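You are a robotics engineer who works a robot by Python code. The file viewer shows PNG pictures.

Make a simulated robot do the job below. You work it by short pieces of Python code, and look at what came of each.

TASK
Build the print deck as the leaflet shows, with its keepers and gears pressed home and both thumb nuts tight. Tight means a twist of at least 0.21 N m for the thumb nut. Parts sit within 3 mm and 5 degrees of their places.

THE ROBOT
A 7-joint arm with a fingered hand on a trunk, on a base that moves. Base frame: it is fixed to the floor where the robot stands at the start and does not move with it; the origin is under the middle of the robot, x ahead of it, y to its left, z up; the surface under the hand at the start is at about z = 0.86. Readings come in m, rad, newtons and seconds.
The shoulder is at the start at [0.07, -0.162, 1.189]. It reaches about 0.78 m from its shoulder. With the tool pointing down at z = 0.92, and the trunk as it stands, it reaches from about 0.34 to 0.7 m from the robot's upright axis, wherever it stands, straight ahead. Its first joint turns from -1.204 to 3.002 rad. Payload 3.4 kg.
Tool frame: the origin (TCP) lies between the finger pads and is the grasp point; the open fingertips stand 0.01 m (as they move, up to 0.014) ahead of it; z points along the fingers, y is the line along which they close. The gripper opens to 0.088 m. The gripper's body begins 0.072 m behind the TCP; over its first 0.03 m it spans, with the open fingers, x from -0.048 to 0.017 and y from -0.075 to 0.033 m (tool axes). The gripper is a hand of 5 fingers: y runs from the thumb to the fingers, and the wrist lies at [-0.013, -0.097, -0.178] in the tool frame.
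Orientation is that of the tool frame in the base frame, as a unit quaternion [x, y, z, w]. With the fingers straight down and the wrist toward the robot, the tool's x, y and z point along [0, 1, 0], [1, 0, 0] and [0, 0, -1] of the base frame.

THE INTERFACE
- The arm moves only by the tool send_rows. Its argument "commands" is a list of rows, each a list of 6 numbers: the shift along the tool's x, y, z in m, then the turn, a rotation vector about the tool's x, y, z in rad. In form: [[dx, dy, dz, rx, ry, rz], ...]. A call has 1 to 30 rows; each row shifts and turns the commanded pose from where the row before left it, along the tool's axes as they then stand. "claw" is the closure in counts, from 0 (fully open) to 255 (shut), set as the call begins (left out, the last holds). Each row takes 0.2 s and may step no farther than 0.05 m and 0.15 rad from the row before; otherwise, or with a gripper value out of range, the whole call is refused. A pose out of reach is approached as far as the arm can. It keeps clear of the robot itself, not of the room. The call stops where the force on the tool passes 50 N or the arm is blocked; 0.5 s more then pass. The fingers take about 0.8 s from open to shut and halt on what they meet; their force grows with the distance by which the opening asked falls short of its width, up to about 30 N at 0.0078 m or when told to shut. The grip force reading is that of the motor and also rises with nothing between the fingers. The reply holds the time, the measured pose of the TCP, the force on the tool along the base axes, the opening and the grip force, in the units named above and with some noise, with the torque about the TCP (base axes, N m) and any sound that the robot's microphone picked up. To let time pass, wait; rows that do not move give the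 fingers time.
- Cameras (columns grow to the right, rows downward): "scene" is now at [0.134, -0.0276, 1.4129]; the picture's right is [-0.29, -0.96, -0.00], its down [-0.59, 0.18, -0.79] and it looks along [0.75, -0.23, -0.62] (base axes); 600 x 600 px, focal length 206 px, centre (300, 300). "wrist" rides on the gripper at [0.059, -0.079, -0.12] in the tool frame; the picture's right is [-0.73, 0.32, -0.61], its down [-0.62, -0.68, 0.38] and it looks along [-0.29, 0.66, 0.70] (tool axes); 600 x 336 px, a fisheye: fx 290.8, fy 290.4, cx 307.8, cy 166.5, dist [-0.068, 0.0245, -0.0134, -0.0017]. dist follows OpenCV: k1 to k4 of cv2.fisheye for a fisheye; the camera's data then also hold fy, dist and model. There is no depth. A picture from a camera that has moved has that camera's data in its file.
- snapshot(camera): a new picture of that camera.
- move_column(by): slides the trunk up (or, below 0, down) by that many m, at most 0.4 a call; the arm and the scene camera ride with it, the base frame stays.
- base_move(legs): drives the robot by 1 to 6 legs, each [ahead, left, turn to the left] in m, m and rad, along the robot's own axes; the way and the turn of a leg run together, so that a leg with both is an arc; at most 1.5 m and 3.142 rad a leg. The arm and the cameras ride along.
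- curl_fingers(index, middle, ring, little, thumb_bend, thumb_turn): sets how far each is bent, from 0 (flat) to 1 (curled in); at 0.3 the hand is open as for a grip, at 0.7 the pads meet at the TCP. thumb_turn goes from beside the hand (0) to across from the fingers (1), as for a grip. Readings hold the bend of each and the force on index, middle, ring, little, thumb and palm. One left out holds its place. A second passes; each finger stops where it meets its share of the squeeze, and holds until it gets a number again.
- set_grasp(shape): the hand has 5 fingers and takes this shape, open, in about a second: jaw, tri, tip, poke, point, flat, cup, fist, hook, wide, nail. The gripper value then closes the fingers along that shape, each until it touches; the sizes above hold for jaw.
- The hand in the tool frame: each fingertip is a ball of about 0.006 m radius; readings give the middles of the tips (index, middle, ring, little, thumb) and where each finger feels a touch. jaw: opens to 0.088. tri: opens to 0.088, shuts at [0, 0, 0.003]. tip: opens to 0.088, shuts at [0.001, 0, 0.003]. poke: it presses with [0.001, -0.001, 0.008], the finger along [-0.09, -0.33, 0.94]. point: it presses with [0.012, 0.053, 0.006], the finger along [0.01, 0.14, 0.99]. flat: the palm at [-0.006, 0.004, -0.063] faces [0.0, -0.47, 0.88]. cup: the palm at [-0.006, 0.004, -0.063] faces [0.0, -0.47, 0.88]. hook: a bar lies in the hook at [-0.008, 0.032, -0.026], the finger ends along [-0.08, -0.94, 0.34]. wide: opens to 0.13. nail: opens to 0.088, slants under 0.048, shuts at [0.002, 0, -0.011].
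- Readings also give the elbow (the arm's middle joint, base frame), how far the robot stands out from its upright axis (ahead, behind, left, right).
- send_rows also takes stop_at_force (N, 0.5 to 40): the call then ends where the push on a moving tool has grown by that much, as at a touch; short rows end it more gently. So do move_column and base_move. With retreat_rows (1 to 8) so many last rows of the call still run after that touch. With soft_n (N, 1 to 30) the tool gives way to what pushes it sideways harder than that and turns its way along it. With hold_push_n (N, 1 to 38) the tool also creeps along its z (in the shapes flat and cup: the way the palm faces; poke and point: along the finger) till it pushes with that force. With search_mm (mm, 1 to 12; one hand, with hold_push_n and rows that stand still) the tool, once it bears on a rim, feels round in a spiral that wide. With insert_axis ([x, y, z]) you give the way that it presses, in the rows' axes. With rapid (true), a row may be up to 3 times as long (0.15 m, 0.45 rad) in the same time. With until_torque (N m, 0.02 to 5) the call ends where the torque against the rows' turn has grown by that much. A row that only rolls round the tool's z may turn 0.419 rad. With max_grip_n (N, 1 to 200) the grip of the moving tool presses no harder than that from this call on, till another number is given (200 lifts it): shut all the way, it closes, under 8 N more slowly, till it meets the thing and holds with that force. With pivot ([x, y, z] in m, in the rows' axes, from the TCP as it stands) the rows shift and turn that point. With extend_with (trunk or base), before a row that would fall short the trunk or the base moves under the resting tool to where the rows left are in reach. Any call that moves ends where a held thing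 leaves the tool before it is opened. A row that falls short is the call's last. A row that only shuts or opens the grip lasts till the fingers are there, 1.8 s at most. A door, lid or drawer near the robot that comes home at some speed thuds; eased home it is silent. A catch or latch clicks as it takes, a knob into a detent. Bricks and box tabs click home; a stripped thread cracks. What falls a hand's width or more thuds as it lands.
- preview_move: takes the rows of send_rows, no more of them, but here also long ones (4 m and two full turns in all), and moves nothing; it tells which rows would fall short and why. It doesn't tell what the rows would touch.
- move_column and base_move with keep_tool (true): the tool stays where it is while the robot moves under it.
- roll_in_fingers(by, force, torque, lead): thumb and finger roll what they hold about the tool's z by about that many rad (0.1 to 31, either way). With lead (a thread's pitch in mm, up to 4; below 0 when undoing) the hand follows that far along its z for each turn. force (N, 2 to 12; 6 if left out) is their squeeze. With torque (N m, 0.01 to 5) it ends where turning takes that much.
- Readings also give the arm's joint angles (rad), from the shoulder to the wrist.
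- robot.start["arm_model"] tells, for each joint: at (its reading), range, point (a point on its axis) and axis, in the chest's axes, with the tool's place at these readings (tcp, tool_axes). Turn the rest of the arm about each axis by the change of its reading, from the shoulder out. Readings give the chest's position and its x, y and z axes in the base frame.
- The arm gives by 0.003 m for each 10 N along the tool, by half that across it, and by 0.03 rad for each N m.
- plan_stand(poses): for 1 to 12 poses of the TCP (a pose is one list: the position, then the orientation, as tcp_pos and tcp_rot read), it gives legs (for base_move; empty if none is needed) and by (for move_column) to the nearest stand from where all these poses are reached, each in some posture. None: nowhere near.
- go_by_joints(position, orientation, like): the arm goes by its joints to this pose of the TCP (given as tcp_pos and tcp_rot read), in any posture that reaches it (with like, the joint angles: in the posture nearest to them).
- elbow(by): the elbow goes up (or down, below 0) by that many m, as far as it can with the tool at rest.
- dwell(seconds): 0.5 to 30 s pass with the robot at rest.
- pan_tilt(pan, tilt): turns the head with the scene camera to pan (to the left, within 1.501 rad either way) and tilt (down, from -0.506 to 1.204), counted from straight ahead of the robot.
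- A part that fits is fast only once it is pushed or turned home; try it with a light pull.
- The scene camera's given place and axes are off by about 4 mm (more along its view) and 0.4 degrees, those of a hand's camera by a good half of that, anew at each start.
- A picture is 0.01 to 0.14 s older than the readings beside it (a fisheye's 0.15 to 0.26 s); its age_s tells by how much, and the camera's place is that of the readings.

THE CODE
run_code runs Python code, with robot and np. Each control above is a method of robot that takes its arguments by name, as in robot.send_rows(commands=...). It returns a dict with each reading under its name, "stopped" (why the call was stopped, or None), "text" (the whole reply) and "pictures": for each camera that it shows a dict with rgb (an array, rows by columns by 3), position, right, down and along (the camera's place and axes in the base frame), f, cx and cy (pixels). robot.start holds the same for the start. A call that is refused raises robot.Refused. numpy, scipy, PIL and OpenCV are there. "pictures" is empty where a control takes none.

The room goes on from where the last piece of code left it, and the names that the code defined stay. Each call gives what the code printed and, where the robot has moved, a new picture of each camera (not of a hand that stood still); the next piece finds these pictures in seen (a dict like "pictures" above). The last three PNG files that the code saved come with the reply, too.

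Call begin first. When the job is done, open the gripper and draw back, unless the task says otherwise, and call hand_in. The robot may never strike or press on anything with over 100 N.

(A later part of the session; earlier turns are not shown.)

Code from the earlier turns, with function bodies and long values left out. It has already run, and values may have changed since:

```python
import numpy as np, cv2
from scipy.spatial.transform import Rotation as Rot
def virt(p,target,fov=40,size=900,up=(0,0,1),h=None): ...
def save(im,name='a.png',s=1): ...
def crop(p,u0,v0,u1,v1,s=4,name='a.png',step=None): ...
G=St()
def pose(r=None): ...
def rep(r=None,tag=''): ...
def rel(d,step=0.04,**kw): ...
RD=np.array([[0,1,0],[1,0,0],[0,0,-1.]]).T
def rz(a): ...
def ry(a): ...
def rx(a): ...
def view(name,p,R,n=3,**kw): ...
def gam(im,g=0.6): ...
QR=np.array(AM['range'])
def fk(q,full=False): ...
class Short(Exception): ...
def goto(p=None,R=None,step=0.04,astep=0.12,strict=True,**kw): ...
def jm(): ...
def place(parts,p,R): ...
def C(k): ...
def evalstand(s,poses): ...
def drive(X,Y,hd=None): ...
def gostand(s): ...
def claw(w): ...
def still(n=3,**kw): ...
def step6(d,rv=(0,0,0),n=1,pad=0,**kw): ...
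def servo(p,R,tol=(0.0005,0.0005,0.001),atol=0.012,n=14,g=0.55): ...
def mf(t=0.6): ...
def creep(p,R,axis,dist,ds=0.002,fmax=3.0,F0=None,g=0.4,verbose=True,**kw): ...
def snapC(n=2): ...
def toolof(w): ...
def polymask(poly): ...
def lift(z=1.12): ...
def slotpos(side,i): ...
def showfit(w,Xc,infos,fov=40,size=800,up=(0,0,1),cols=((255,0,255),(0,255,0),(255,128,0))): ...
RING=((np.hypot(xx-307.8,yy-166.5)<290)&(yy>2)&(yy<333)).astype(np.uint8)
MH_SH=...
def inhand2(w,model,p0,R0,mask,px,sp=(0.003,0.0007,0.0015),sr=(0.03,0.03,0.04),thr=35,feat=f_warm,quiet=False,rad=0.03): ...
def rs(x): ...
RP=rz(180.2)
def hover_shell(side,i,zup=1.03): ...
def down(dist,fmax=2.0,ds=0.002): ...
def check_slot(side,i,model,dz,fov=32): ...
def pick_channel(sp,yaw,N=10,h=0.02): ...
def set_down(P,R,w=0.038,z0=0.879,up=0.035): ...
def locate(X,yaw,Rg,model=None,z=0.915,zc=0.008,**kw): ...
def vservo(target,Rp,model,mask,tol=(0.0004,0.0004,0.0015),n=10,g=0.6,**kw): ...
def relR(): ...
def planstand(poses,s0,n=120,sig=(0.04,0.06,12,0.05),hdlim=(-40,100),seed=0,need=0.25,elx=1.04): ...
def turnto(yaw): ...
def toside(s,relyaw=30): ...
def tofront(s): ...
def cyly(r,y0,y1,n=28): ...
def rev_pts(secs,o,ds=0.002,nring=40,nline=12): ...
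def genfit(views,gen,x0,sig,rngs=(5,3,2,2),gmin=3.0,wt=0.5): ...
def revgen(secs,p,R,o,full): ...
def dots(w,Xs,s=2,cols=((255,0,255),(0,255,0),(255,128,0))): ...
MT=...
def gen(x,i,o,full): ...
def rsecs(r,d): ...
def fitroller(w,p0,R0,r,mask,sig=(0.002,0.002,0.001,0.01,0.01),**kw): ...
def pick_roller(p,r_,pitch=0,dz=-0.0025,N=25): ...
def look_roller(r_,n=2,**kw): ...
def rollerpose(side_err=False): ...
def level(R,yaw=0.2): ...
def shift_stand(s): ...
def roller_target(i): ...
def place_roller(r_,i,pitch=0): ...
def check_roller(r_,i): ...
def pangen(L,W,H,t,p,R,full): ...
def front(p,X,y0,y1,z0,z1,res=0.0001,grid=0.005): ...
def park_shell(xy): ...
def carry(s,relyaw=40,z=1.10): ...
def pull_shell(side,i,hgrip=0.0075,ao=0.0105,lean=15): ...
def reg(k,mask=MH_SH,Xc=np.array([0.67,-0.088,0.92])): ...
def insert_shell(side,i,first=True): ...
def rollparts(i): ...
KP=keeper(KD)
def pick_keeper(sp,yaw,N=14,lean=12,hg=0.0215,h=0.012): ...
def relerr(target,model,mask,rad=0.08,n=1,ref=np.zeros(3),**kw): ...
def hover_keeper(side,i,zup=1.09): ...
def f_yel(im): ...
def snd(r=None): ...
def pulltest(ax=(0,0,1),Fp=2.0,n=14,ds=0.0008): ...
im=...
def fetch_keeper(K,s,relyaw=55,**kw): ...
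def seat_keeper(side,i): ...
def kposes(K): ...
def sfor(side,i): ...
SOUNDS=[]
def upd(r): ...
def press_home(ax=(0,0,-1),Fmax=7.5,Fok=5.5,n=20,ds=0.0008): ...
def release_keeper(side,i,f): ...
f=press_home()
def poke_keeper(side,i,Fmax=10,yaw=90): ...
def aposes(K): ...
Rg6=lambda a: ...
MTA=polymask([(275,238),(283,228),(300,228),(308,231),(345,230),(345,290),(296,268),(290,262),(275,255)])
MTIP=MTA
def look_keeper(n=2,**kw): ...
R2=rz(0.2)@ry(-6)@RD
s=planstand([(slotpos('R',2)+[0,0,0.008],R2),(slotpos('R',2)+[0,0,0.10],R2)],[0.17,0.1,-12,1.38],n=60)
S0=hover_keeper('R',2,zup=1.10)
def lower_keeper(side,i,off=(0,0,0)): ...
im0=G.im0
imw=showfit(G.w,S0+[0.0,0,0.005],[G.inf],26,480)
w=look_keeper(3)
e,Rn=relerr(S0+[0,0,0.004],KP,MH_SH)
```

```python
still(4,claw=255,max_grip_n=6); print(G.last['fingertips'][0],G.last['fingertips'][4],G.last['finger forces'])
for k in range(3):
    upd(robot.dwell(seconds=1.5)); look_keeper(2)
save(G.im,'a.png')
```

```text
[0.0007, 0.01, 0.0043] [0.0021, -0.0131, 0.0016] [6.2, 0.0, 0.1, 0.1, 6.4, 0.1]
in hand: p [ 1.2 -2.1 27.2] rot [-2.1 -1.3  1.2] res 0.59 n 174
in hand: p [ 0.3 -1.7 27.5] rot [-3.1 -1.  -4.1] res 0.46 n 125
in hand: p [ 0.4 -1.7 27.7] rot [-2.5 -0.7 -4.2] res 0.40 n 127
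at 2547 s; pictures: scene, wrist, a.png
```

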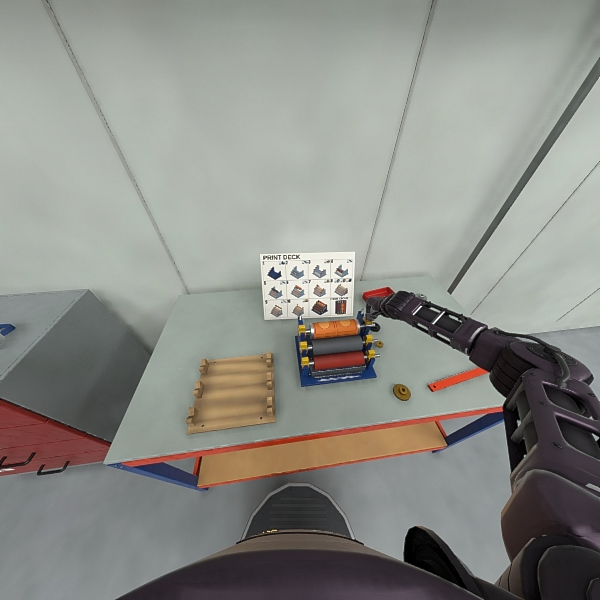

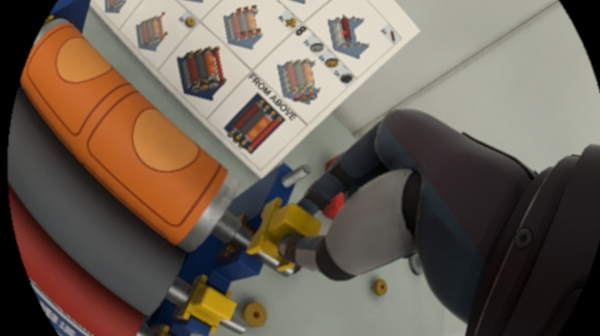

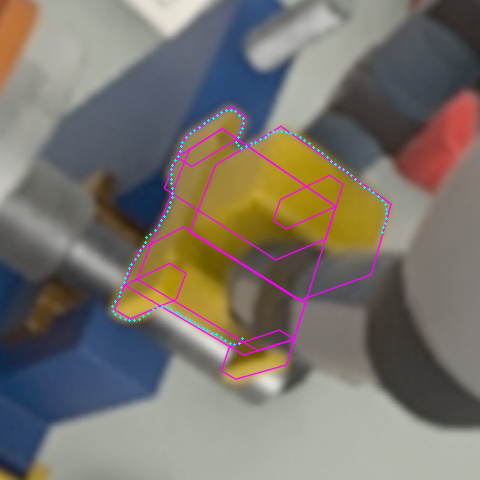

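```python
S0=slotpos('R',2)
vservo(S0+[0,0,0.004],RP,KP,MH_SH,tol=(0.0005,0.0005,0.002))
look_keeper(2); vservo(S0+[0,0,0.003],RP,KP,MH_SH,tol=(0.0004,0.0004,0.002)); im0=G.im
d,F,st=down(0.018,fmax=3.5)
look_keeper(2); e,Rn=relerr(S0+[0,0,-0.016],KP,MH_SH); print(e*1000,np.degrees(Rot.from_matrix(RP@Rn.T).as_rotvec()))
save(np.hstack([im0,G.im,showfit(G.w,S0+[0.0,0,0.005],[G.inf],26,480)]),'a.png')
```

```text
it 0 err mm [-1.2  3.9 -2.5] deg [ 3.   2.1 -3. ] shift [-0.2 -0.3  1.3] res 0.38 n 214
  it 3 err mm [ 0.1 -0.4 -0. ] deg [ 0.1  0.5 -0.1] shift [-0.1  1.   0.8] res 0.39 n 178
in hand: p [ 0.2 -2.5 27.3] rot [-0.9 -1.6 -3.4] res 0.43 n 159
  it 0 err mm [ 1.  -0.2 -1.4] deg [ 0.9 -1.2  0.8] shift [-0.1  1.   0.9] res 0.39 n 179
  it 4 err mm [-0.3  0.2 -0.1] deg [-0.  -0.3 -0.2] shift [-2.1  0.6  0.7] res 0.34 n 178
  down 18.3 of 18.0 mm F [ 0.8 -0.   0.4] T [ 0.02 -0.07  0.02] [6.7, 0.1, 0.0, 0.1, 5.6, 0.0]  []
in hand: p [-4.4 -2.  27.1] rot [ -1.2 -12.4   3.7] res 1.17 n 130
[-0.5825  5.0065 -1.0996] [10.2024 -0.3451  7.9003]
at 2560 s; pictures: scene, wrist, a.png
```

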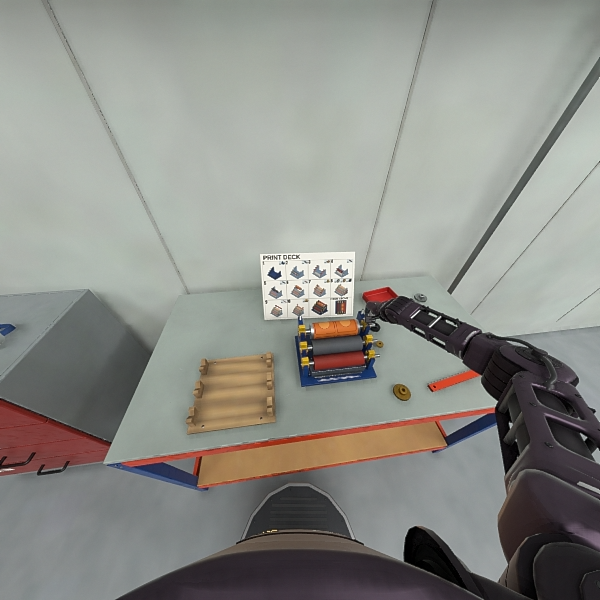

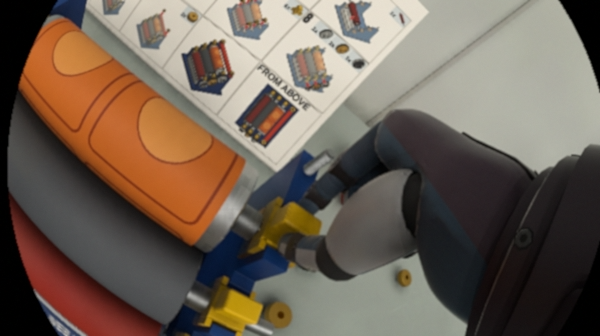

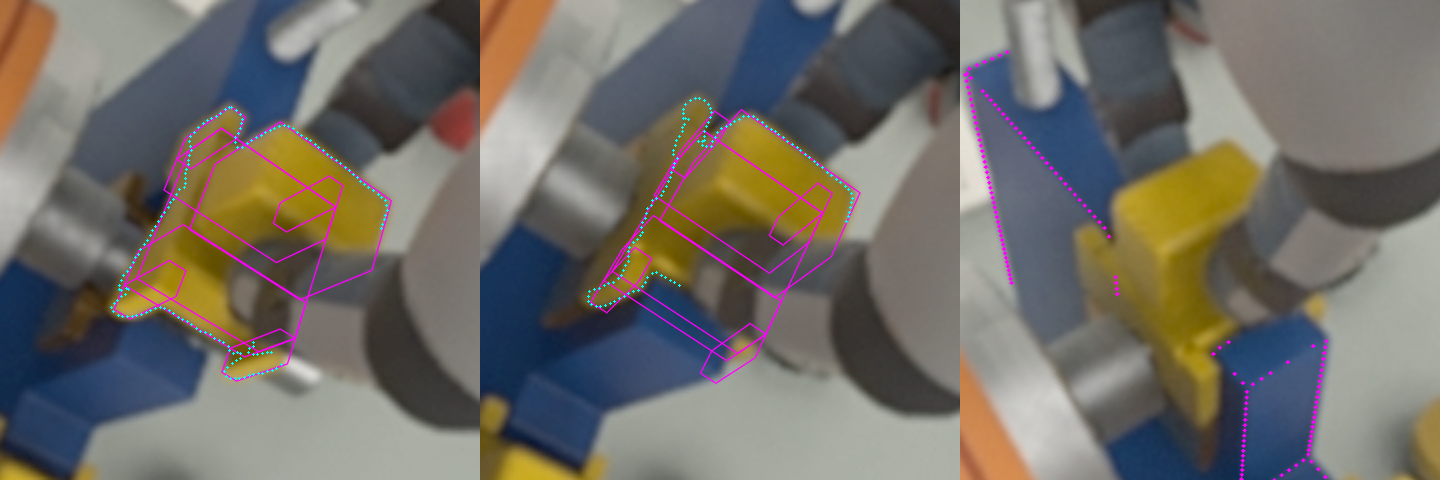

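```python
still(5,claw=claw(0.020)); rep(); rel([0,0,0.06],step=0.008)
G.placed+=place(KP,S0+[0,0,-0.016],RP)
carry(sfor('R',2),relyaw=55)
upd(robot.set_grasp(shape='poke'))
poke_keeper('R',2); save(gam(G.w['rgb'],0.7),'a.png',2)
lift(1.11); gostand(sfor('L',1))
for i in (2,1,0): poke_keeper('L',i)
save(gam(G.w['rgb'],0.7),'b.png',2); lift(1.11); print(SOUNDS)
```

```text
t=2562 p [ 0.7623 -0.2087  1.0238] F [-0.8 -0.2  0.1] T [-0.06  0.01 -0.01] w 0.0195 ff [0.0, 0.0, 0.0, 0.0, 0.0, 0.0] stop: None 
stand [ 0.181 -0.357 25.882  1.428] margin 0.67 elbowX 0.61
q [ 1.634  0.976 -2.065  1.77   1.833 -0.429 -0.4  ] margin 0.43 stand [ 0.18  -0.355 25.439  1.427]
  down 7.9 of 7.0 mm F [ 0.5 -0.1 -0. ] T [-0.03 -0.01 -0.03] [0.0, 0.0, 0.0, 0.0, 0.0, 0.0]  []
  >> 2585.7 heard: snap
press [(0.6, 1.3), (-0.3, 1.9), (0.4, 5.4), (0.8, 6.8), (4.3, 2.8), (3.7, 4.9), (3.8, 5.9), (4.2, 7.5)]
R 2 tip over top by -3.5 [7.7, 0.1, 0.0, 0.0, 0.0, 0.0] [0.0059, -0.0073, 0.004]
stand [ 0.134 -0.118 25.882  1.393] margin 0.67 elbowX 0.56
  down 7.4 of 7.0 mm F [-0.2  0.4  1.5] T [ 0.02 -0.02  0.  ] [0.8, 0.0, 0.0, 0.0, 0.1, 0.0]  []
press [(-1.7, 3.3), (-1.6, 5.1), (-1.6, 7.0), (-1.7, 8.4), (-1.7, 10.1)]
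L 2 tip over top by 3.3 [10.8, 0.0, 0.0, 0.0, 0.0, 0.1] [0.0044, 0.0047, 0.0086]
  down 5.6 of 7.0 mm F [-0.1 -0.1  0.6] T [-0.01 -0.01  0.  ] [0.7, 0.0, 0.1, 0.1, 0.1, 0.0] stopped in row 4: the force on the tool  []
press [(0.1, 1.7), (0.6, 4.7), (0.5, 6.0), (1.4, 7.3), (1.1, 10.1)]
L 1 tip over top by 2.0 [10.1, 0.1, 0.1, 0.1, 0.0, 0.1] [0.0038, 0.0044, 0.0087]
  down 6.0 of 7.0 mm F [ 0.1 -0.7  1.7] T [-0.01  0.01 -0.03] [1.7, 0.1, 0.0, 0.0, 0.0, 0.1]  []
press [(1.8, 2.0), (1.6, 3.8), (1.6, 6.2), (1.3, 8.9), (0.5, 12.0)]
L 0 tip over top by 2.7 [12.2, 0.0, 0.0, 0.0, 0.0, 0.1] [0.004, 0.0017, 0.009]
[(2423.7, 'heard: snap'), (2585.7, 'heard: snap')]
at 2639 s; pictures: scene, wrist, a.png, b.png
```

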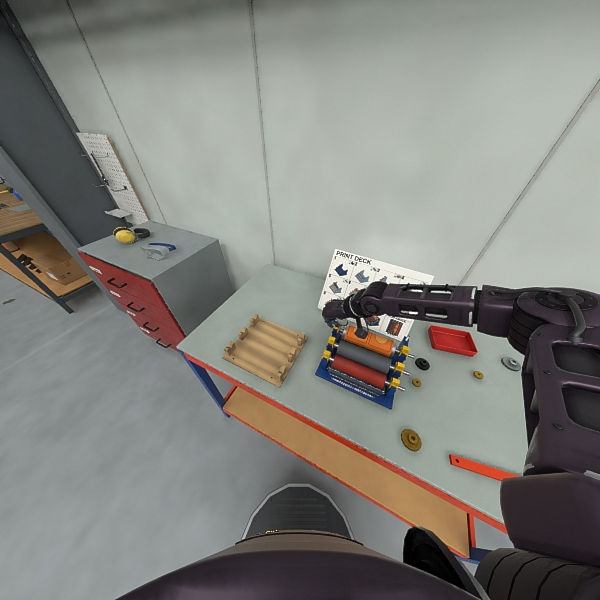

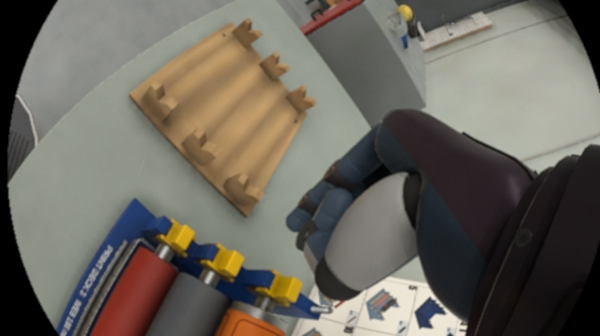

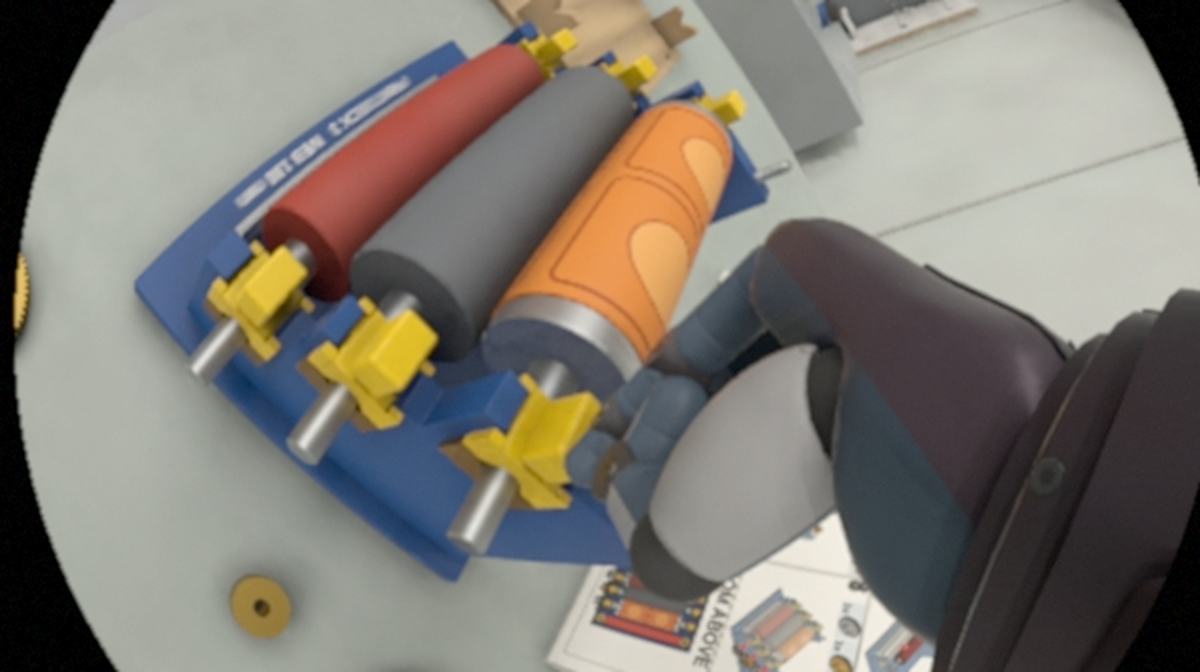

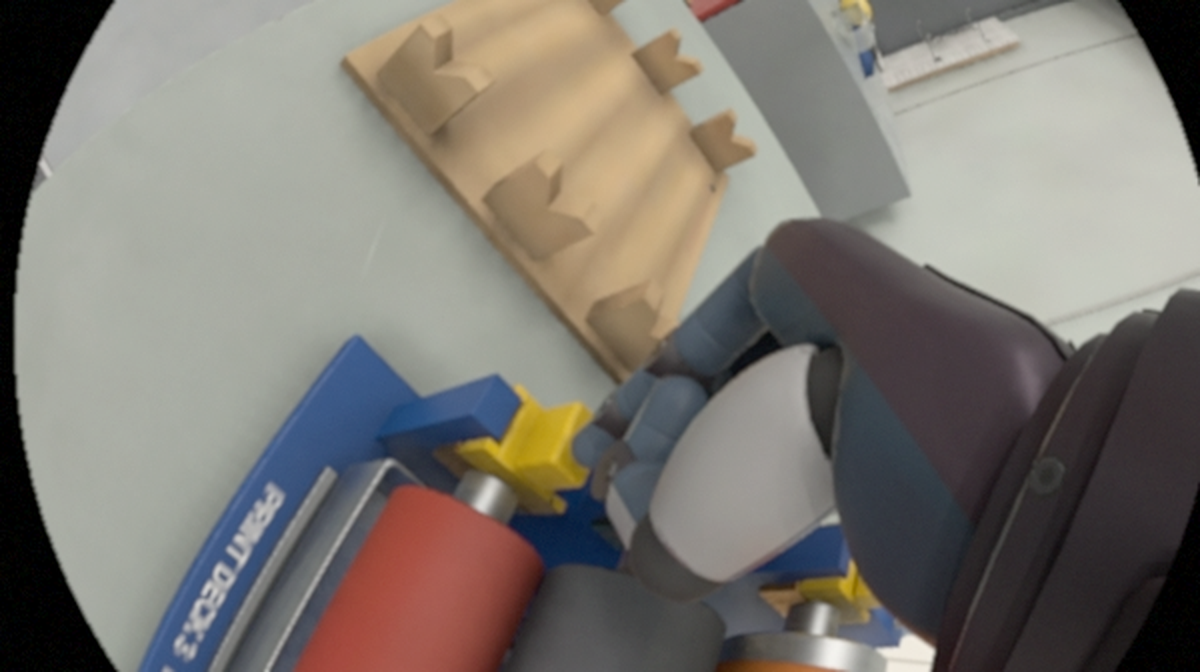

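```python
upd(robot.set_grasp(shape='tri')); still(4,claw=claw(0.026)); print(G.last['fingertips'],G.last['bend'],G.last['gripper_width'])
print(QR)
def Rins(phi):
    y=np.array([np.cos(np.radians(phi)),0,-np.sin(np.radians(phi))]); z=np.array([0,1.,0]); return rz(0.2)@np.array([np.cross(y,z),y,z]).T
def jtip(i): return roller_target(i)+rz(0.2)@np.array([0,-0.1555,0])
for phi in (0,30,45,60,90):
    poses=[(jtip(0)+[0,0.005,0],Rins(phi)),(jtip(0)+[0,-0.05,0.0],Rins(phi)),(jtip(0)+[0,-0.05,0.1],Rins(phi))]
    best=None
    for X,Y in ((0.19,-0.35),(0.19,-0.5),(0.19,-0.65),(0.19,-0.8),(0.1,-0.5),(0.1,-0.65),(0.42,-1.09)):
        for hd in (0,25,50,75):
            for z in (1.1,1.2,1.3,1.4):
                m,ex_,qs=evalstand([X,Y,hd,z],poses[:1])
                if best is None or m>best[0]: best=(m,[X,Y,hd,z],qs[0])
    print(phi,np.round(best[0],2),best[1],np.round(best[2],2))
```

```text
[[0.0078, 0.0185, 0.0039], [-0.007, 0.0184, 0.0025], [-0.0209, -0.0062, -0.0469], [-0.0305, -0.0071, -0.0522], [0.0005, -0.02, 0.0024]] [0.58, 0.58, 0.95, 0.96, 0.58, 1.0] 0.0261
[[-1.1519  2.9671]
 [-0.4014  2.5656]
 [-2.5656  2.5656]
 [ 0.0349  2.5133]
 [-2.8623  2.8623]
 [-1.4137  0.    ]
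 [-3.002   3.002 ]]
0 0.56 [0.19, -0.65, 50, 1.1] [ 0.36  0.31 -0.37  1.78 -0.36 -0.56  2.3 ]
30 0.7 [0.1, -0.5, 25, 1.1] [ 0.65  0.4  -0.61  1.65  0.58 -0.7   2.12]
45 0.66 [0.19, -0.5, 25, 1.2] [ 0.35  0.32 -0.58  1.78  0.47 -0.75  2.25]
60 0.69 [0.1, -0.5, 50, 1.2] [ 0.17  0.75 -0.13  1.69  0.99 -0.73  2.27]
90 0.71 [0.19, -0.35, 25, 1.4] [ 0.36  0.59 -0.78  1.13  1.85 -0.71  1.6 ]
at 2642 s; pictures: scene, wrist
```

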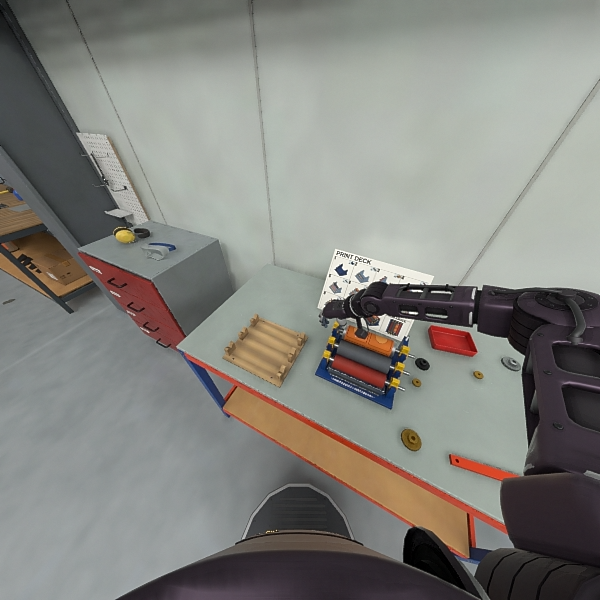

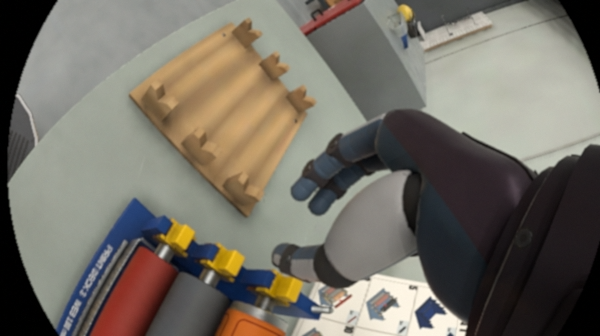

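```python
MTRI=polymask([(286,186),(305,160),(330,134),(382,105),(420,100),(600,130),(600,336),(440,336),(410,262),(345,294),(300,288),(266,268),(268,243),(290,238),(322,243),(328,218),(312,220)])&RING
carry([0.18,-0.30,10,1.33],relyaw=35)
GB=np.array([0.845,-0.317]); GR=np.array([0.558,-0.297]); GG=np.array([1.01,-0.632])
view('gb1',np.r_[GB+[-0.01,-0.03],0.95],rz(50)@RD); jm()
view('gb2',np.r_[GB+[-0.04,-0.07],0.925],rz(40)@ry(-25)@RD); jm()
goto([0.75,-0.40,1.02],rz(50)@RD); drive(0.02,-0.35,15)
view('gr1',np.r_[GR+[-0.01,-0.03],0.95],rz(50)@RD); jm()
view('gr2',np.r_[GR+[-0.02,-0.07],0.925],rz(50)@ry(-25)@RD); jm()
ims=[]
for k,X in (('gb1',GB),('gb2',GB),('gr1',GR),('gr2',GR),('gg3',GG),('gg2',GG)):
    w=C(k); T=np.r_[X,0.872]; d=np.linalg.norm(T-w['position']); v=virt(w,T,2*np.degrees(np.arctan(0.042/d)),450); ims.append(gam(v['rgb'],0.6))
save(np.vstack([np.hstack(ims[:3]),np.hstack(ims[3:])]),'a.png')
```

```text
q [ 1.689  0.986 -1.874  2.068  0.972 -0.904  0.644] margin 0.45 stand [ 0.177 -0.299 10.256  1.328]
q [ 1.223  0.51  -1.653  0.834  1.881 -0.592 -0.592] margin 0.59 stand [ 0.177 -0.299 10.256  1.329]
q [ 0.768  0.782 -1.225  1.215  1.922 -0.112 -0.836] margin 0.11 stand [ 0.177 -0.299 10.256  1.329]
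q [ 1.405  0.744 -2.059  1.688  0.744 -0.466  0.906] margin 0.47 stand [ 0.021 -0.352 15.355  1.328]
q [ 0.592  0.958 -1.258  1.703 -0.194 -0.178  1.22 ] margin 0.18 stand [ 0.021 -0.352 15.355  1.328]
at 2660 s; pictures: scene, wrist, a.png
```

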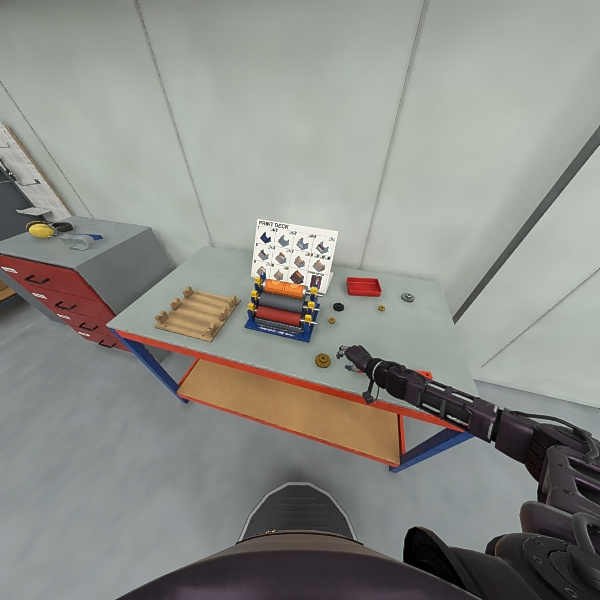

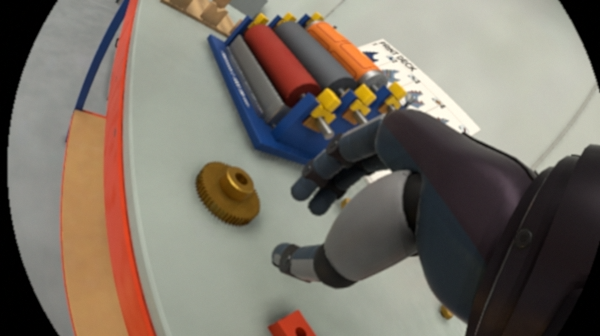

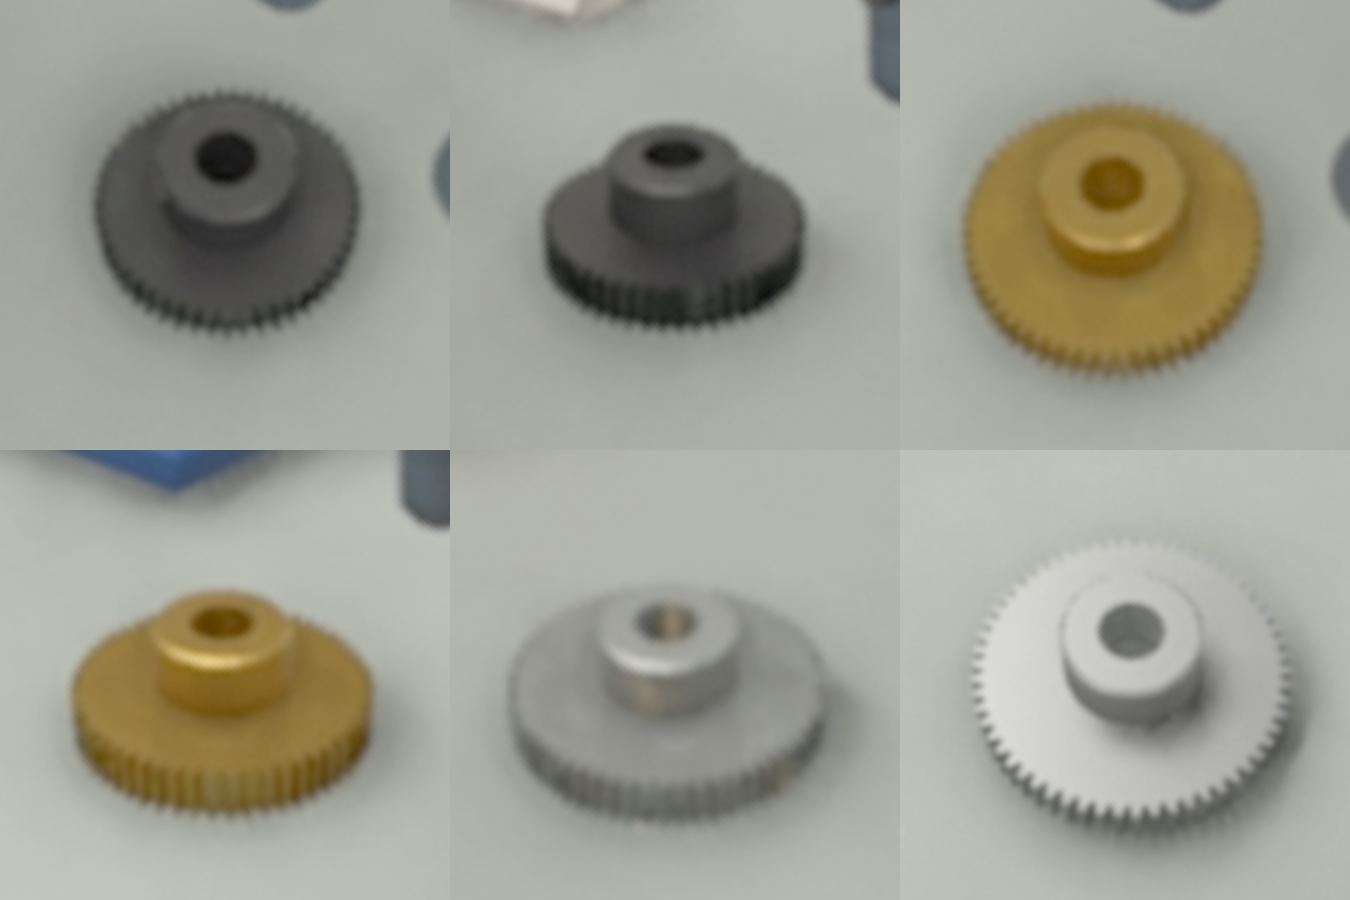

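```python
def gsecs(d):
    Rr,t,rh,H,rb=d
    return [(-t,0,Rr,5,90),(-H,-t,rh,7,48),(-H-0.00005,-H,rb,0,24)]
RT=rx(-90)
def gparts(d): return [cyly(s[2],s[0],s[1],36) for s in gsecs(d)[:2]]
GD={}; GP={}; ims=[]
for nm,ks,X,R0 in (('black',('gb1','gb2'),GB,0.0245),('brass',('gr1','gr2'),GR,0.028),('grey',('gg3','gg2','gg1'),GG,0.0295)):
    ws=[C(k) for k in ks]; nv=len(ws)
    def gen(x,i,o,full): return revgen(gsecs(x[:5]),np.r_[x[5+2*i:7+2*i],0.86],RT,o,full)
    x0=np.r_[R0,0.010,0.0125,0.022,0.006,np.tile(X,nv)]
    x,inf=genfit([(w,MTRI&MT,[]) for w in ws],gen,x0,np.r_[0.002,0.002,0.001,0.003,0.0005,np.full(2*nv,0.003)],rngs=(7,5,3,2,2))
    print(nm,np.round(x*1000,1),'res %.2f'%inf['res']); GD[nm]=x[:5]; GP[nm]=x[5:].reshape(-1,2).mean(0)
    for w,Xs in list(zip(ws,inf['Xs']))[:2]:
        T=np.r_[GP[nm],0.872]; ims.append(showfit(w,T,[Xs],2*np.degrees(np.arctan(0.04/np.linalg.norm(T-w['position']))),450))
save(np.vstack([np.hstack(ims[:3]),np.hstack(ims[3:])]),'a.png')
```

```text
black [  25.7    0.3   12.3   16.2    6.4  853.7 -313.1  853.3 -311.7] res 0.36
brass [  28.2    9.1   12.8   21.7    5.7  559.4 -293.6  559.5 -295.1] res 0.35
grey [  28.9   10.    12.2   23.5    5.7 1009.3 -630.1 1009.9 -629.4 1011.4 -632.7] res 0.48
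at 2660 s; pictures: a.png
```

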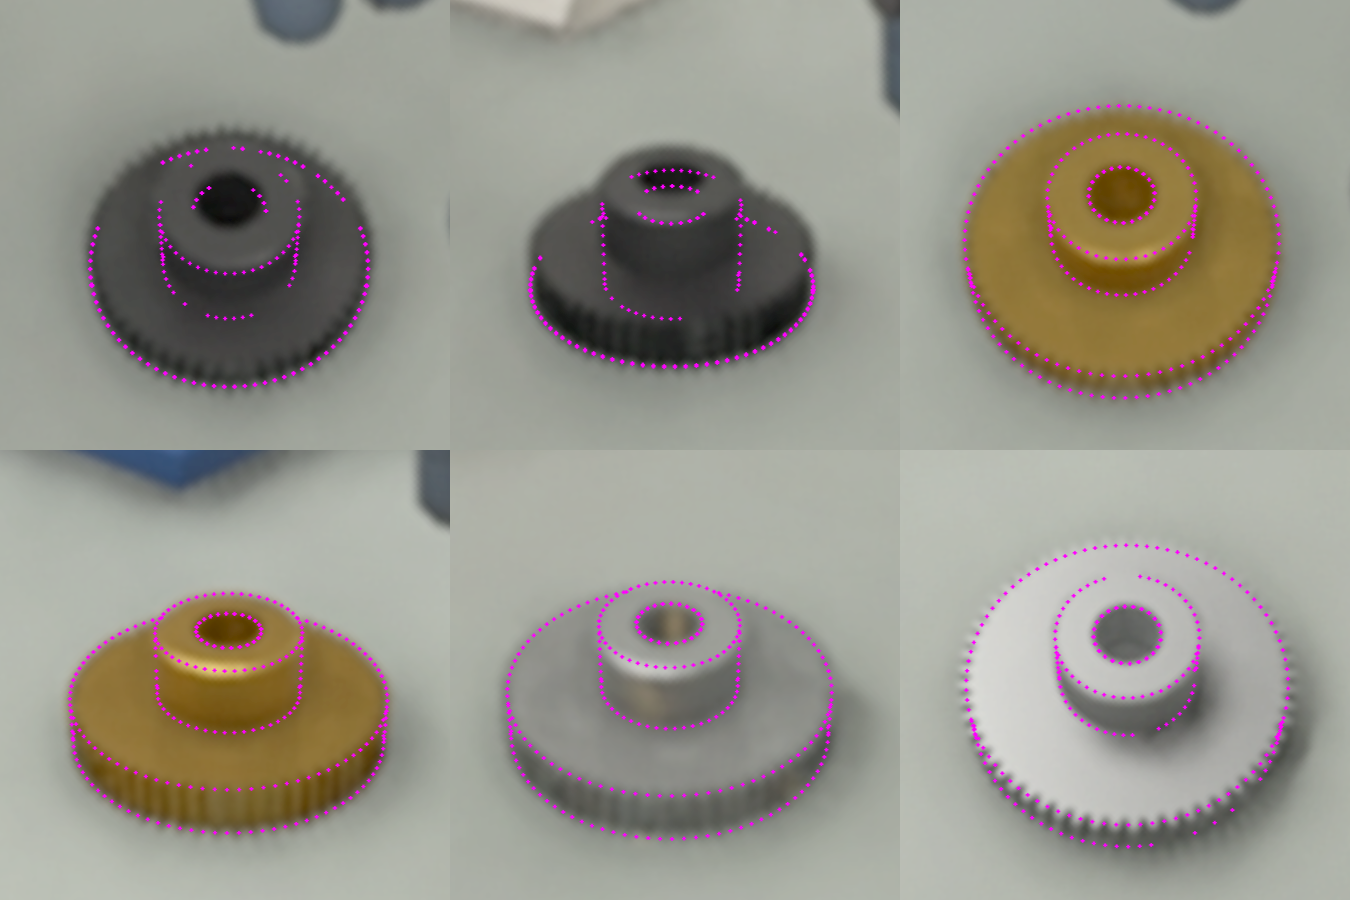

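```python
ws=[C(k) for k in ('gb1','gb2')]
def gen(x,i,o,full): return revgen(gsecs(x[:5]),np.r_[x[5+2*i:7+2*i],0.86],RT,o,full)
x,inf=genfit([(w,MTRI&MT,[]) for w in ws],gen,np.r_[0.025,0.0098,0.0126,0.0225,0.0058,0.853,-0.313,0.853,-0.312],np.r_[0.002,0.0007,0.001,0.001,0.0005,np.full(4,0.003)],rngs=(5,3,2,2))
print(np.round(x*1000,1),inf['res']); GD['black']=x[:5]; GP['black']=x[5:].reshape(-1,2).mean(0)
ims=[]
for w,Xs in zip(ws,inf['Xs']):
    T=np.r_[GP['black'],0.872]; ims.append(showfit(w,T,[Xs],2*np.degrees(np.arctan(0.04/np.linalg.norm(T-w['position']))),450))
save(np.hstack(ims),'a.png')
for nm in GD: GD[nm][1:]=[0.0098,0.0126,0.0225,0.0058]
GD['grey'][0]=0.0293
goto([0.56,-0.37,1.05],rz(50)@RD); jm()
sb=planstand([(np.r_[GP['black'],0.878],rz(45)@RD),(np.r_[GP['black'],1.0],rz(45)@RD)],[0.185,-0.30,10,1.27],n=60)
for phi in (60,75):
    poses=[(jtip(0)+[0,0.005,0],Rins(phi)),(jtip(0)+[0,-0.05,0.0],Rins(phi)),(jtip(0)+[0,-0.08,0.1],Rins(phi))]
    s=planstand(poses,[0.17,-0.45,30,1.3],n=80); m,ex_,qs=evalstand(s,poses); print(np.round(qs,2)); c=np.array([s[0],s[1],s[3]]); print(np.round(c+fk(qs[0],True)[2]@rz(s[2]).T,3))
```

```text
[  25.2    8.6   12.6   21.5    5.5  852.8 -313.5  853.  -311.9] 0.317820077567994
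q [ 1.765  0.89  -2.218  1.848  1.136 -0.482  0.634] margin 0.35 stand [ 0.021 -0.352 15.355  1.332]
stand [ 0.181 -0.33  13.495  1.265] margin 0.63 elbowX 0.58
stand [ 0.115 -0.383 20.058  1.26 ] margin 0.66 elbowX 0.43
[[ 0.48  0.53 -0.65  1.43  1.28 -0.66  1.81]
 [ 0.4   0.64 -0.55  1.47  1.42 -0.7   1.68]
 [ 0.53  0.9  -0.64  1.74  1.47 -0.71  1.98]]
[[ 0.213 -0.447  1.26 ]
 [ 0.235 -0.509  1.26 ]
 [ 0.286 -0.541  1.19 ]
 [ 0.423 -0.592  1.028]
 [ 0.494 -0.545  1.005]
 [ 0.617 -0.416  1.003]
 [ 0.633 -0.372  0.974]]
stand [ 0.074 -0.433 17.837  1.281] margin 0.68 elbowX 0.45
[[ 0.87  0.34 -1.06  0.85  1.83 -0.68  1.63]
 [ 0.81  0.48 -0.99  0.97  1.83 -0.73  1.61]
 [ 0.96  0.73 -1.12  1.33  1.82 -0.73  1.93]]
[[ 0.168 -0.5    1.281]
 [ 0.189 -0.564  1.281]
 [ 0.262 -0.572  1.225]
 [ 0.44  -0.566  1.1  ]
 [ 0.512 -0.532  1.062]
 [ 0.639 -0.416  1.016]
 [ 0.648 -0.372  0.984]]
at 2662 s; pictures: scene, wrist, a.png
```

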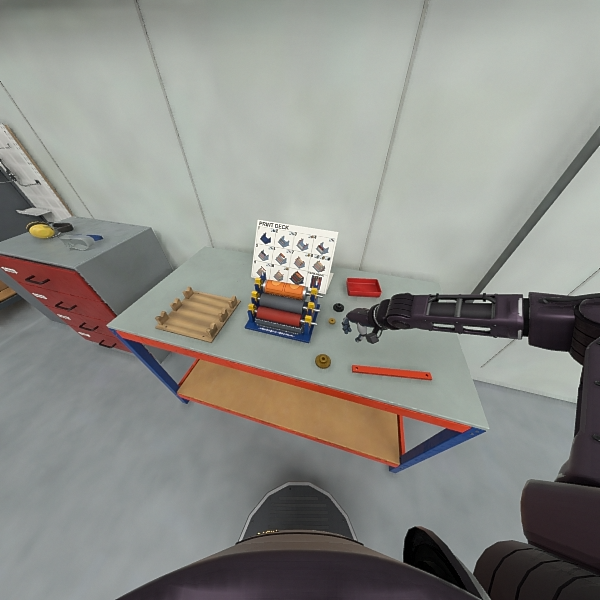

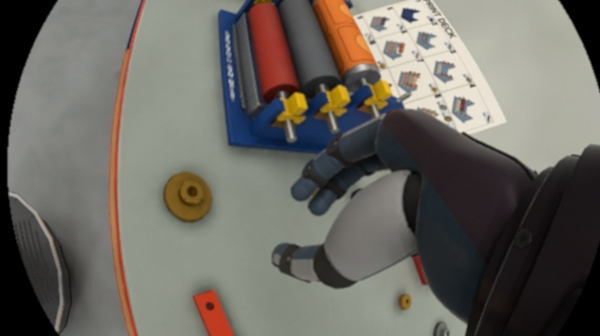

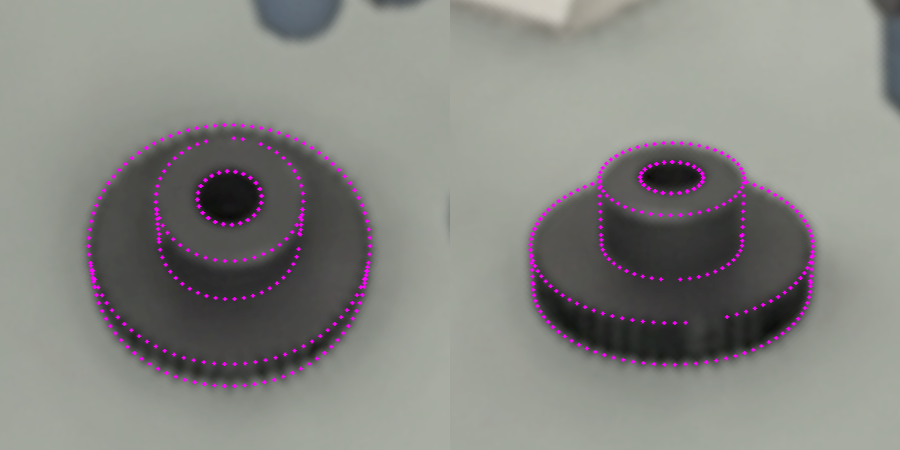

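```python
for nm in GD: GD[nm][1]=0.0093; GD[nm][3]=0.022
def fitgear(w,nm,p0,R0,mask,sig=(0.003,0.003,0.0003,0.001,0.001),extra=[],**kw):
    def tf(x): return p0+x[:3],R0@Rot.from_rotvec([x[3],0,x[4]]).as_matrix()
    x,inf=genfit([(w,mask,extra)],lambda x,i,o,full:revgen(gsecs(GD[nm]),*tf(x),o,full),np.zeros(5),sig,**kw)
    G.ginf=inf; G.res=inf['res']; p,R=tf(x)
    T=p+R@[0,-0.01,0]; G.im=showfit(w,T,[inf['Xs'][0]],2*np.degrees(np.arctan(0.042/np.linalg.norm(T-w['position']))),480,up=-w['down'])
    print('gear shift',np.round(x[:3]*1000,1),'deg',np.round(np.degrees(x[3:]),1),'res %.2f n %d'%(inf['res'],inf['n']))
    return p,R
def pick_gear(nm,yaw,N=10):
    Rg=rz(yaw)@RD; X=GP[nm]
    still(3,claw=claw(0.036))
    goto(np.r_[X,max(0.96,pose()[0][2]-0.06)],Rg,step=0.03); goto(np.r_[X,0.945]-Rg@[0.012,0,0],Rg,step=0.02)
    w=snapC(2); p,R=fitgear(w,nm,np.r_[X,0.86],RT,MTRI,rngs=(6,4,3,2)); G.imloc=G.im; assert G.res<0.7
    P=np.r_[p[:2],0.8783]-Rg@[0.0004,-0.0005,0]
    goto(P+[0,0,0.025],Rg,step=0.02); servo(P+[0,0,0.022],Rg,tol=(.001,.001,.002),n=4)
    s,F=creep(P+[0,0,0.022],Rg,[0,0,-1],0.019,ds=0.005,fmax=1.5,verbose=1,g=0.3); assert s>0.017
    s,F=creep(P+[0,0,0.003],Rg,[0,0,-1],0.007,ds=0.001,fmax=1.2,verbose=2,g=0.3); rep()
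    step6([0,0,0.0005]); still(8,claw=255,max_grip_n=N); still(2); rep(); print(G.last['fingertips'],G.last['touch'])
    F0=mf(); tp,tR=pose(); G.hp0=np.array([0.0004,-0.0005,tp[2]-0.86]); G.hR0=tR.T@RT
    rel([0,0,0.015],step=0.004); print('weight',mf(1.0)); rep()
carry(sb,relyaw=32)
pick_gear('black',45)
w=snapC(2); crop(gam(w['rgb'],0.6),210,150,360,300,s=5,name='b.png'); save(G.imloc,'a.png')
```

```text
q [ 2.021  0.981 -2.112  1.993  1.405 -0.747  0.546] margin 0.45 stand [ 0.182 -0.331 13.121  1.268]
gear shift [-0.7 -1.6 -0. ] deg [0. 0.] res 0.53 n 261
   d [  0.7   0.1 -19.8] F [ 0.3  0.2 -0.2]
   d [ 0.8  0.2 -3.1] F [-0.5  0.2  0.5]
   d [ 1.   0.4 -3.4] F [-0.3  0.3  1.2]
 t=2684 p [ 0.8538 -0.3138  0.8779] F [-0.5 -0.7  2.8] T [-0.05  0.05  0.01] w 0.0365 ff [0.3, 0.1, 0.0, 0.0, 1.9, 0.0] stop: None 
 t=2686 p [ 0.8538 -0.3138  0.8785] F [-0.1 -0.   3.8] T [-0.04  0.04  0.03] w 0.0296 ff [5.4, 4.4, 0.0, 0.1, 9.4, 0.0] stop: None 
[[0.0078, 0.0192, 0.0031], [-0.0076, 0.0207, 0.003], [-0.0207, -0.0051, -0.0539], [-0.0304, -0.006, -0.0578], [-0.0005, -0.0261, 0.0026]] [[0.0055, 0.0198, 0.0101], [-0.0032, 0.0204, 0.0091], None, None, [-0.0008, -0.0287, 0.0105]]
weight [ 0.0805 -0.0776 -0.46  ]
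 t=2689 p [ 0.8535 -0.3135  0.8917] F [ 0.3 -0.1  0.4] T [0.01 0.01 0.  ] w 0.0291 ff [3.2, 4.0, 0.0, 0.0, 6.6, 0.0] stop: None
at 2690 s; pictures: scene, wrist, b.png, a.png
```

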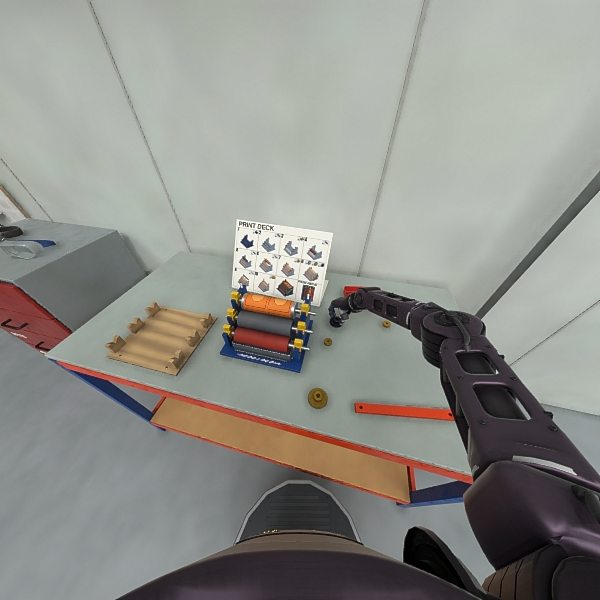

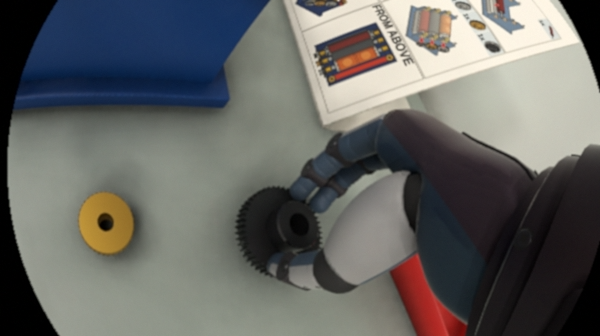

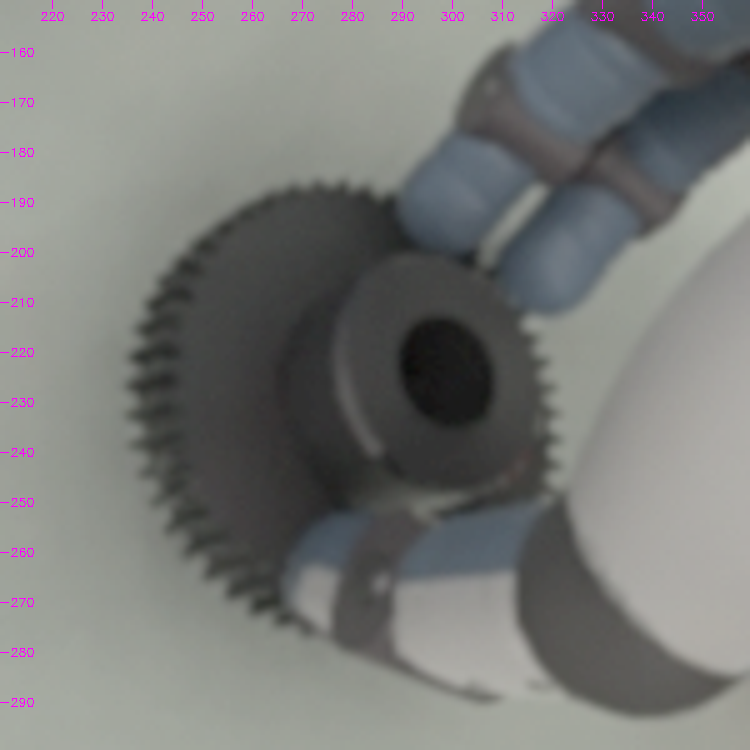

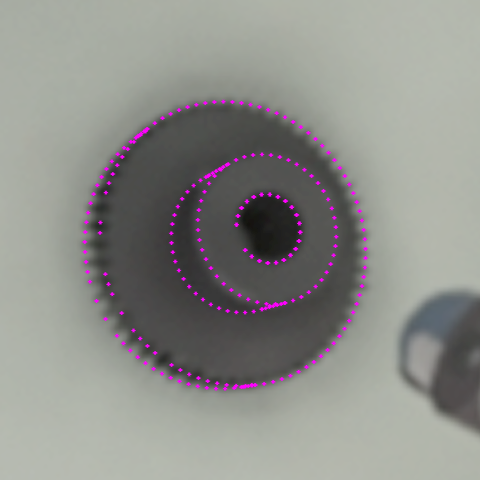

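```python
print(G.last['fingertips'],G.last['touch'],G.last['finger forces'],G.last['bend'])
MG=polymask([(286,186),(305,156),(330,134),(382,105),(420,100),(600,130),(600,336),(440,336),(410,262),(345,297),(300,291),(264,272),(265,256),(278,248),(320,246),(326,216),(310,214),(304,203),(290,201)])&RING
tp,tR=toolof(w)
for z in (0.86,0.873):
    p,R=fitgear(w,'black',np.r_[GP['black']+[0,-0.001],z],RT,MG,sig=(0.003,0.003,0.004,0.05,0.05),rngs=(6,4,3,2)); print(p,tR.T@(p-tp))
save(G.im,'a.png')
```

```text
[[0.0077, 0.02, 0.0041], [-0.0073, 0.022, 0.0038], [-0.0215, -0.0043, -0.0558], [-0.0313, -0.0057, -0.0591], [-0.0002, -0.0244, 0.0025]] [[0.0042, 0.0207, 0.0099], [-0.0042, 0.0199, 0.0105], None, None, [0.0013, -0.0284, 0.0096]] [3.2, 3.9, 0.0, 0.0, 6.7, 0.0] [0.57, 0.56, 1.0, 1.0, 0.54, 1.0]
gear shift [-0.6  2.1  0.1] deg [ 4.8 -2.9] res 0.78 n 117
[ 0.8523 -0.3116  0.8601] [0.0018 0.0015 0.0341]
gear shift [-3.6  0.3  0.6] deg [0.2 1.5] res 0.48 n 177
[ 0.8494 -0.3134  0.8736] [ 0.0026 -0.0019  0.0206]
at 2690 s; pictures: a.png
```

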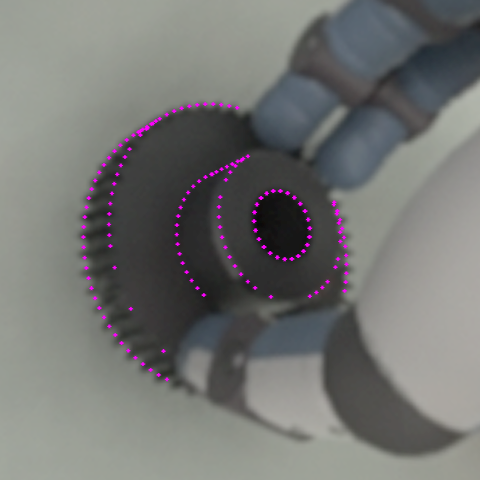

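```python
d,F,st=down(0.017,fmax=3.0)
if F[2]>1.5: step6([0,0,0.0005])
still(4,claw=claw(0.040)); rep(); rel([0,0,0.03],step=0.008)
def pick_gear(nm,yaw,N=10,zt=0.8803):
    Rg=rz(yaw)@RD; X=GP[nm]
    still(3,claw=claw(0.031))
    if pose()[0][2]>0.96: goto(np.r_[X,max(0.96,pose()[0][2]-0.06)],Rg,step=0.03)
    goto(np.r_[X,0.945]-Rg@[0.012,0,0],Rg,step=0.02)
    w=snapC(2); p,R=fitgear(w,nm,np.r_[X,0.86],RT,MTRI,rngs=(6,4,3,2)); G.imloc=G.im; assert G.res<0.7
    P=np.r_[p[:2],zt]-Rg@[0.0004,-0.0012,0]
    goto(P+[0,0,0.025],Rg,step=0.02); servo(P+[0,0,0.018],Rg,tol=(.001,.001,.002),n=4)
    s,F=creep(P+[0,0,0.018],Rg,[0,0,-1],0.016,ds=0.004,fmax=1.5,verbose=1,g=0.3); assert s>0.014
    servo(P,Rg,tol=(.001,.001,.0007),n=5); rep()
    still(8,claw=255,max_grip_n=N); still(2); rep(); print(G.last['fingertips'],G.last['touch'])
    assert G.last['gripper_width']<0.026
    tp,tR=pose(); G.hp0=np.array([0.0004,-0.0012,tp[2]-0.86]); G.hR0=tR.T@RT
    rel([0,0,0.015],step=0.004); print('weight',mf(1.0)); rep()
pick_gear('black',45)
w=snapC(2); crop(gam(w['rgb'],0.6),210,150,360,300,s=5,name='b.png'); save(G.imloc,'a.png')
```

```text
down 12.9 of 17.0 mm F [ 0.3 -0.2 -0.4] T [ 0.03 -0.02  0.01] [3.8, 3.7, 0.0, 0.0, 6.9, 0.0] stopped in row 8: the force on the tool  []
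 t=2694 p [ 0.8531 -0.3143  0.8788] F [-0.5  0.9  0. ] T [ 0.01 -0.04  0.01] w 0.0406 ff [0.0, 0.1, 0.0, 0.1, 0.0, 0.1] stop: None 
gear shift [-2.2  0.5 -0. ] deg [0. 0.] res 0.54 n 272
servo left [-1.2101  0.2374 -0.    ]
   d [  0.9  -0.1 -17.1] F [-0.  -0.3  0.1]
 t=2710 p [ 0.8515 -0.3114  0.8804] F [-0.7 -0.1 -0.7] T [ 0.01 -0.01  0.03] w 0.0317 ff [0.0, 0.0, 0.0, 0.0, 0.0, 0.1] stop: None 
 t=2712 p [ 0.8515 -0.3114  0.8806] F [0.5 0.3 0.4] T [ 0.01  0.01 -0.01] w 0.0184 ff [6.3, 4.0, 0.0, 0.0, 9.4, 0.0] stop: None 
[[0.0083, 0.0151, 0.004], [-0.0072, 0.0148, 0.0026], [-0.0217, -0.0049, -0.0553], [-0.0305, -0.0055, -0.0589], [-0.0006, -0.0171, 0.0021]] [[0.006, 0.0122, 0.0047], [-0.0066, 0.0109, 0.0024], None, None, [-0.0002, -0.013, 0.0032]]
weight [ 0.1144 -0.2035 -0.33  ]
 t=2714 p [ 0.8518 -0.3102  0.8956] F [-0.5  0.1  1. ] T [0.01 0.   0.02] w 0.0178 ff [5.2, 3.6, 0.0, 0.1, 9.5, 0.1] stop: None
at 2715 s; pictures: scene, wrist, b.png, a.png
```

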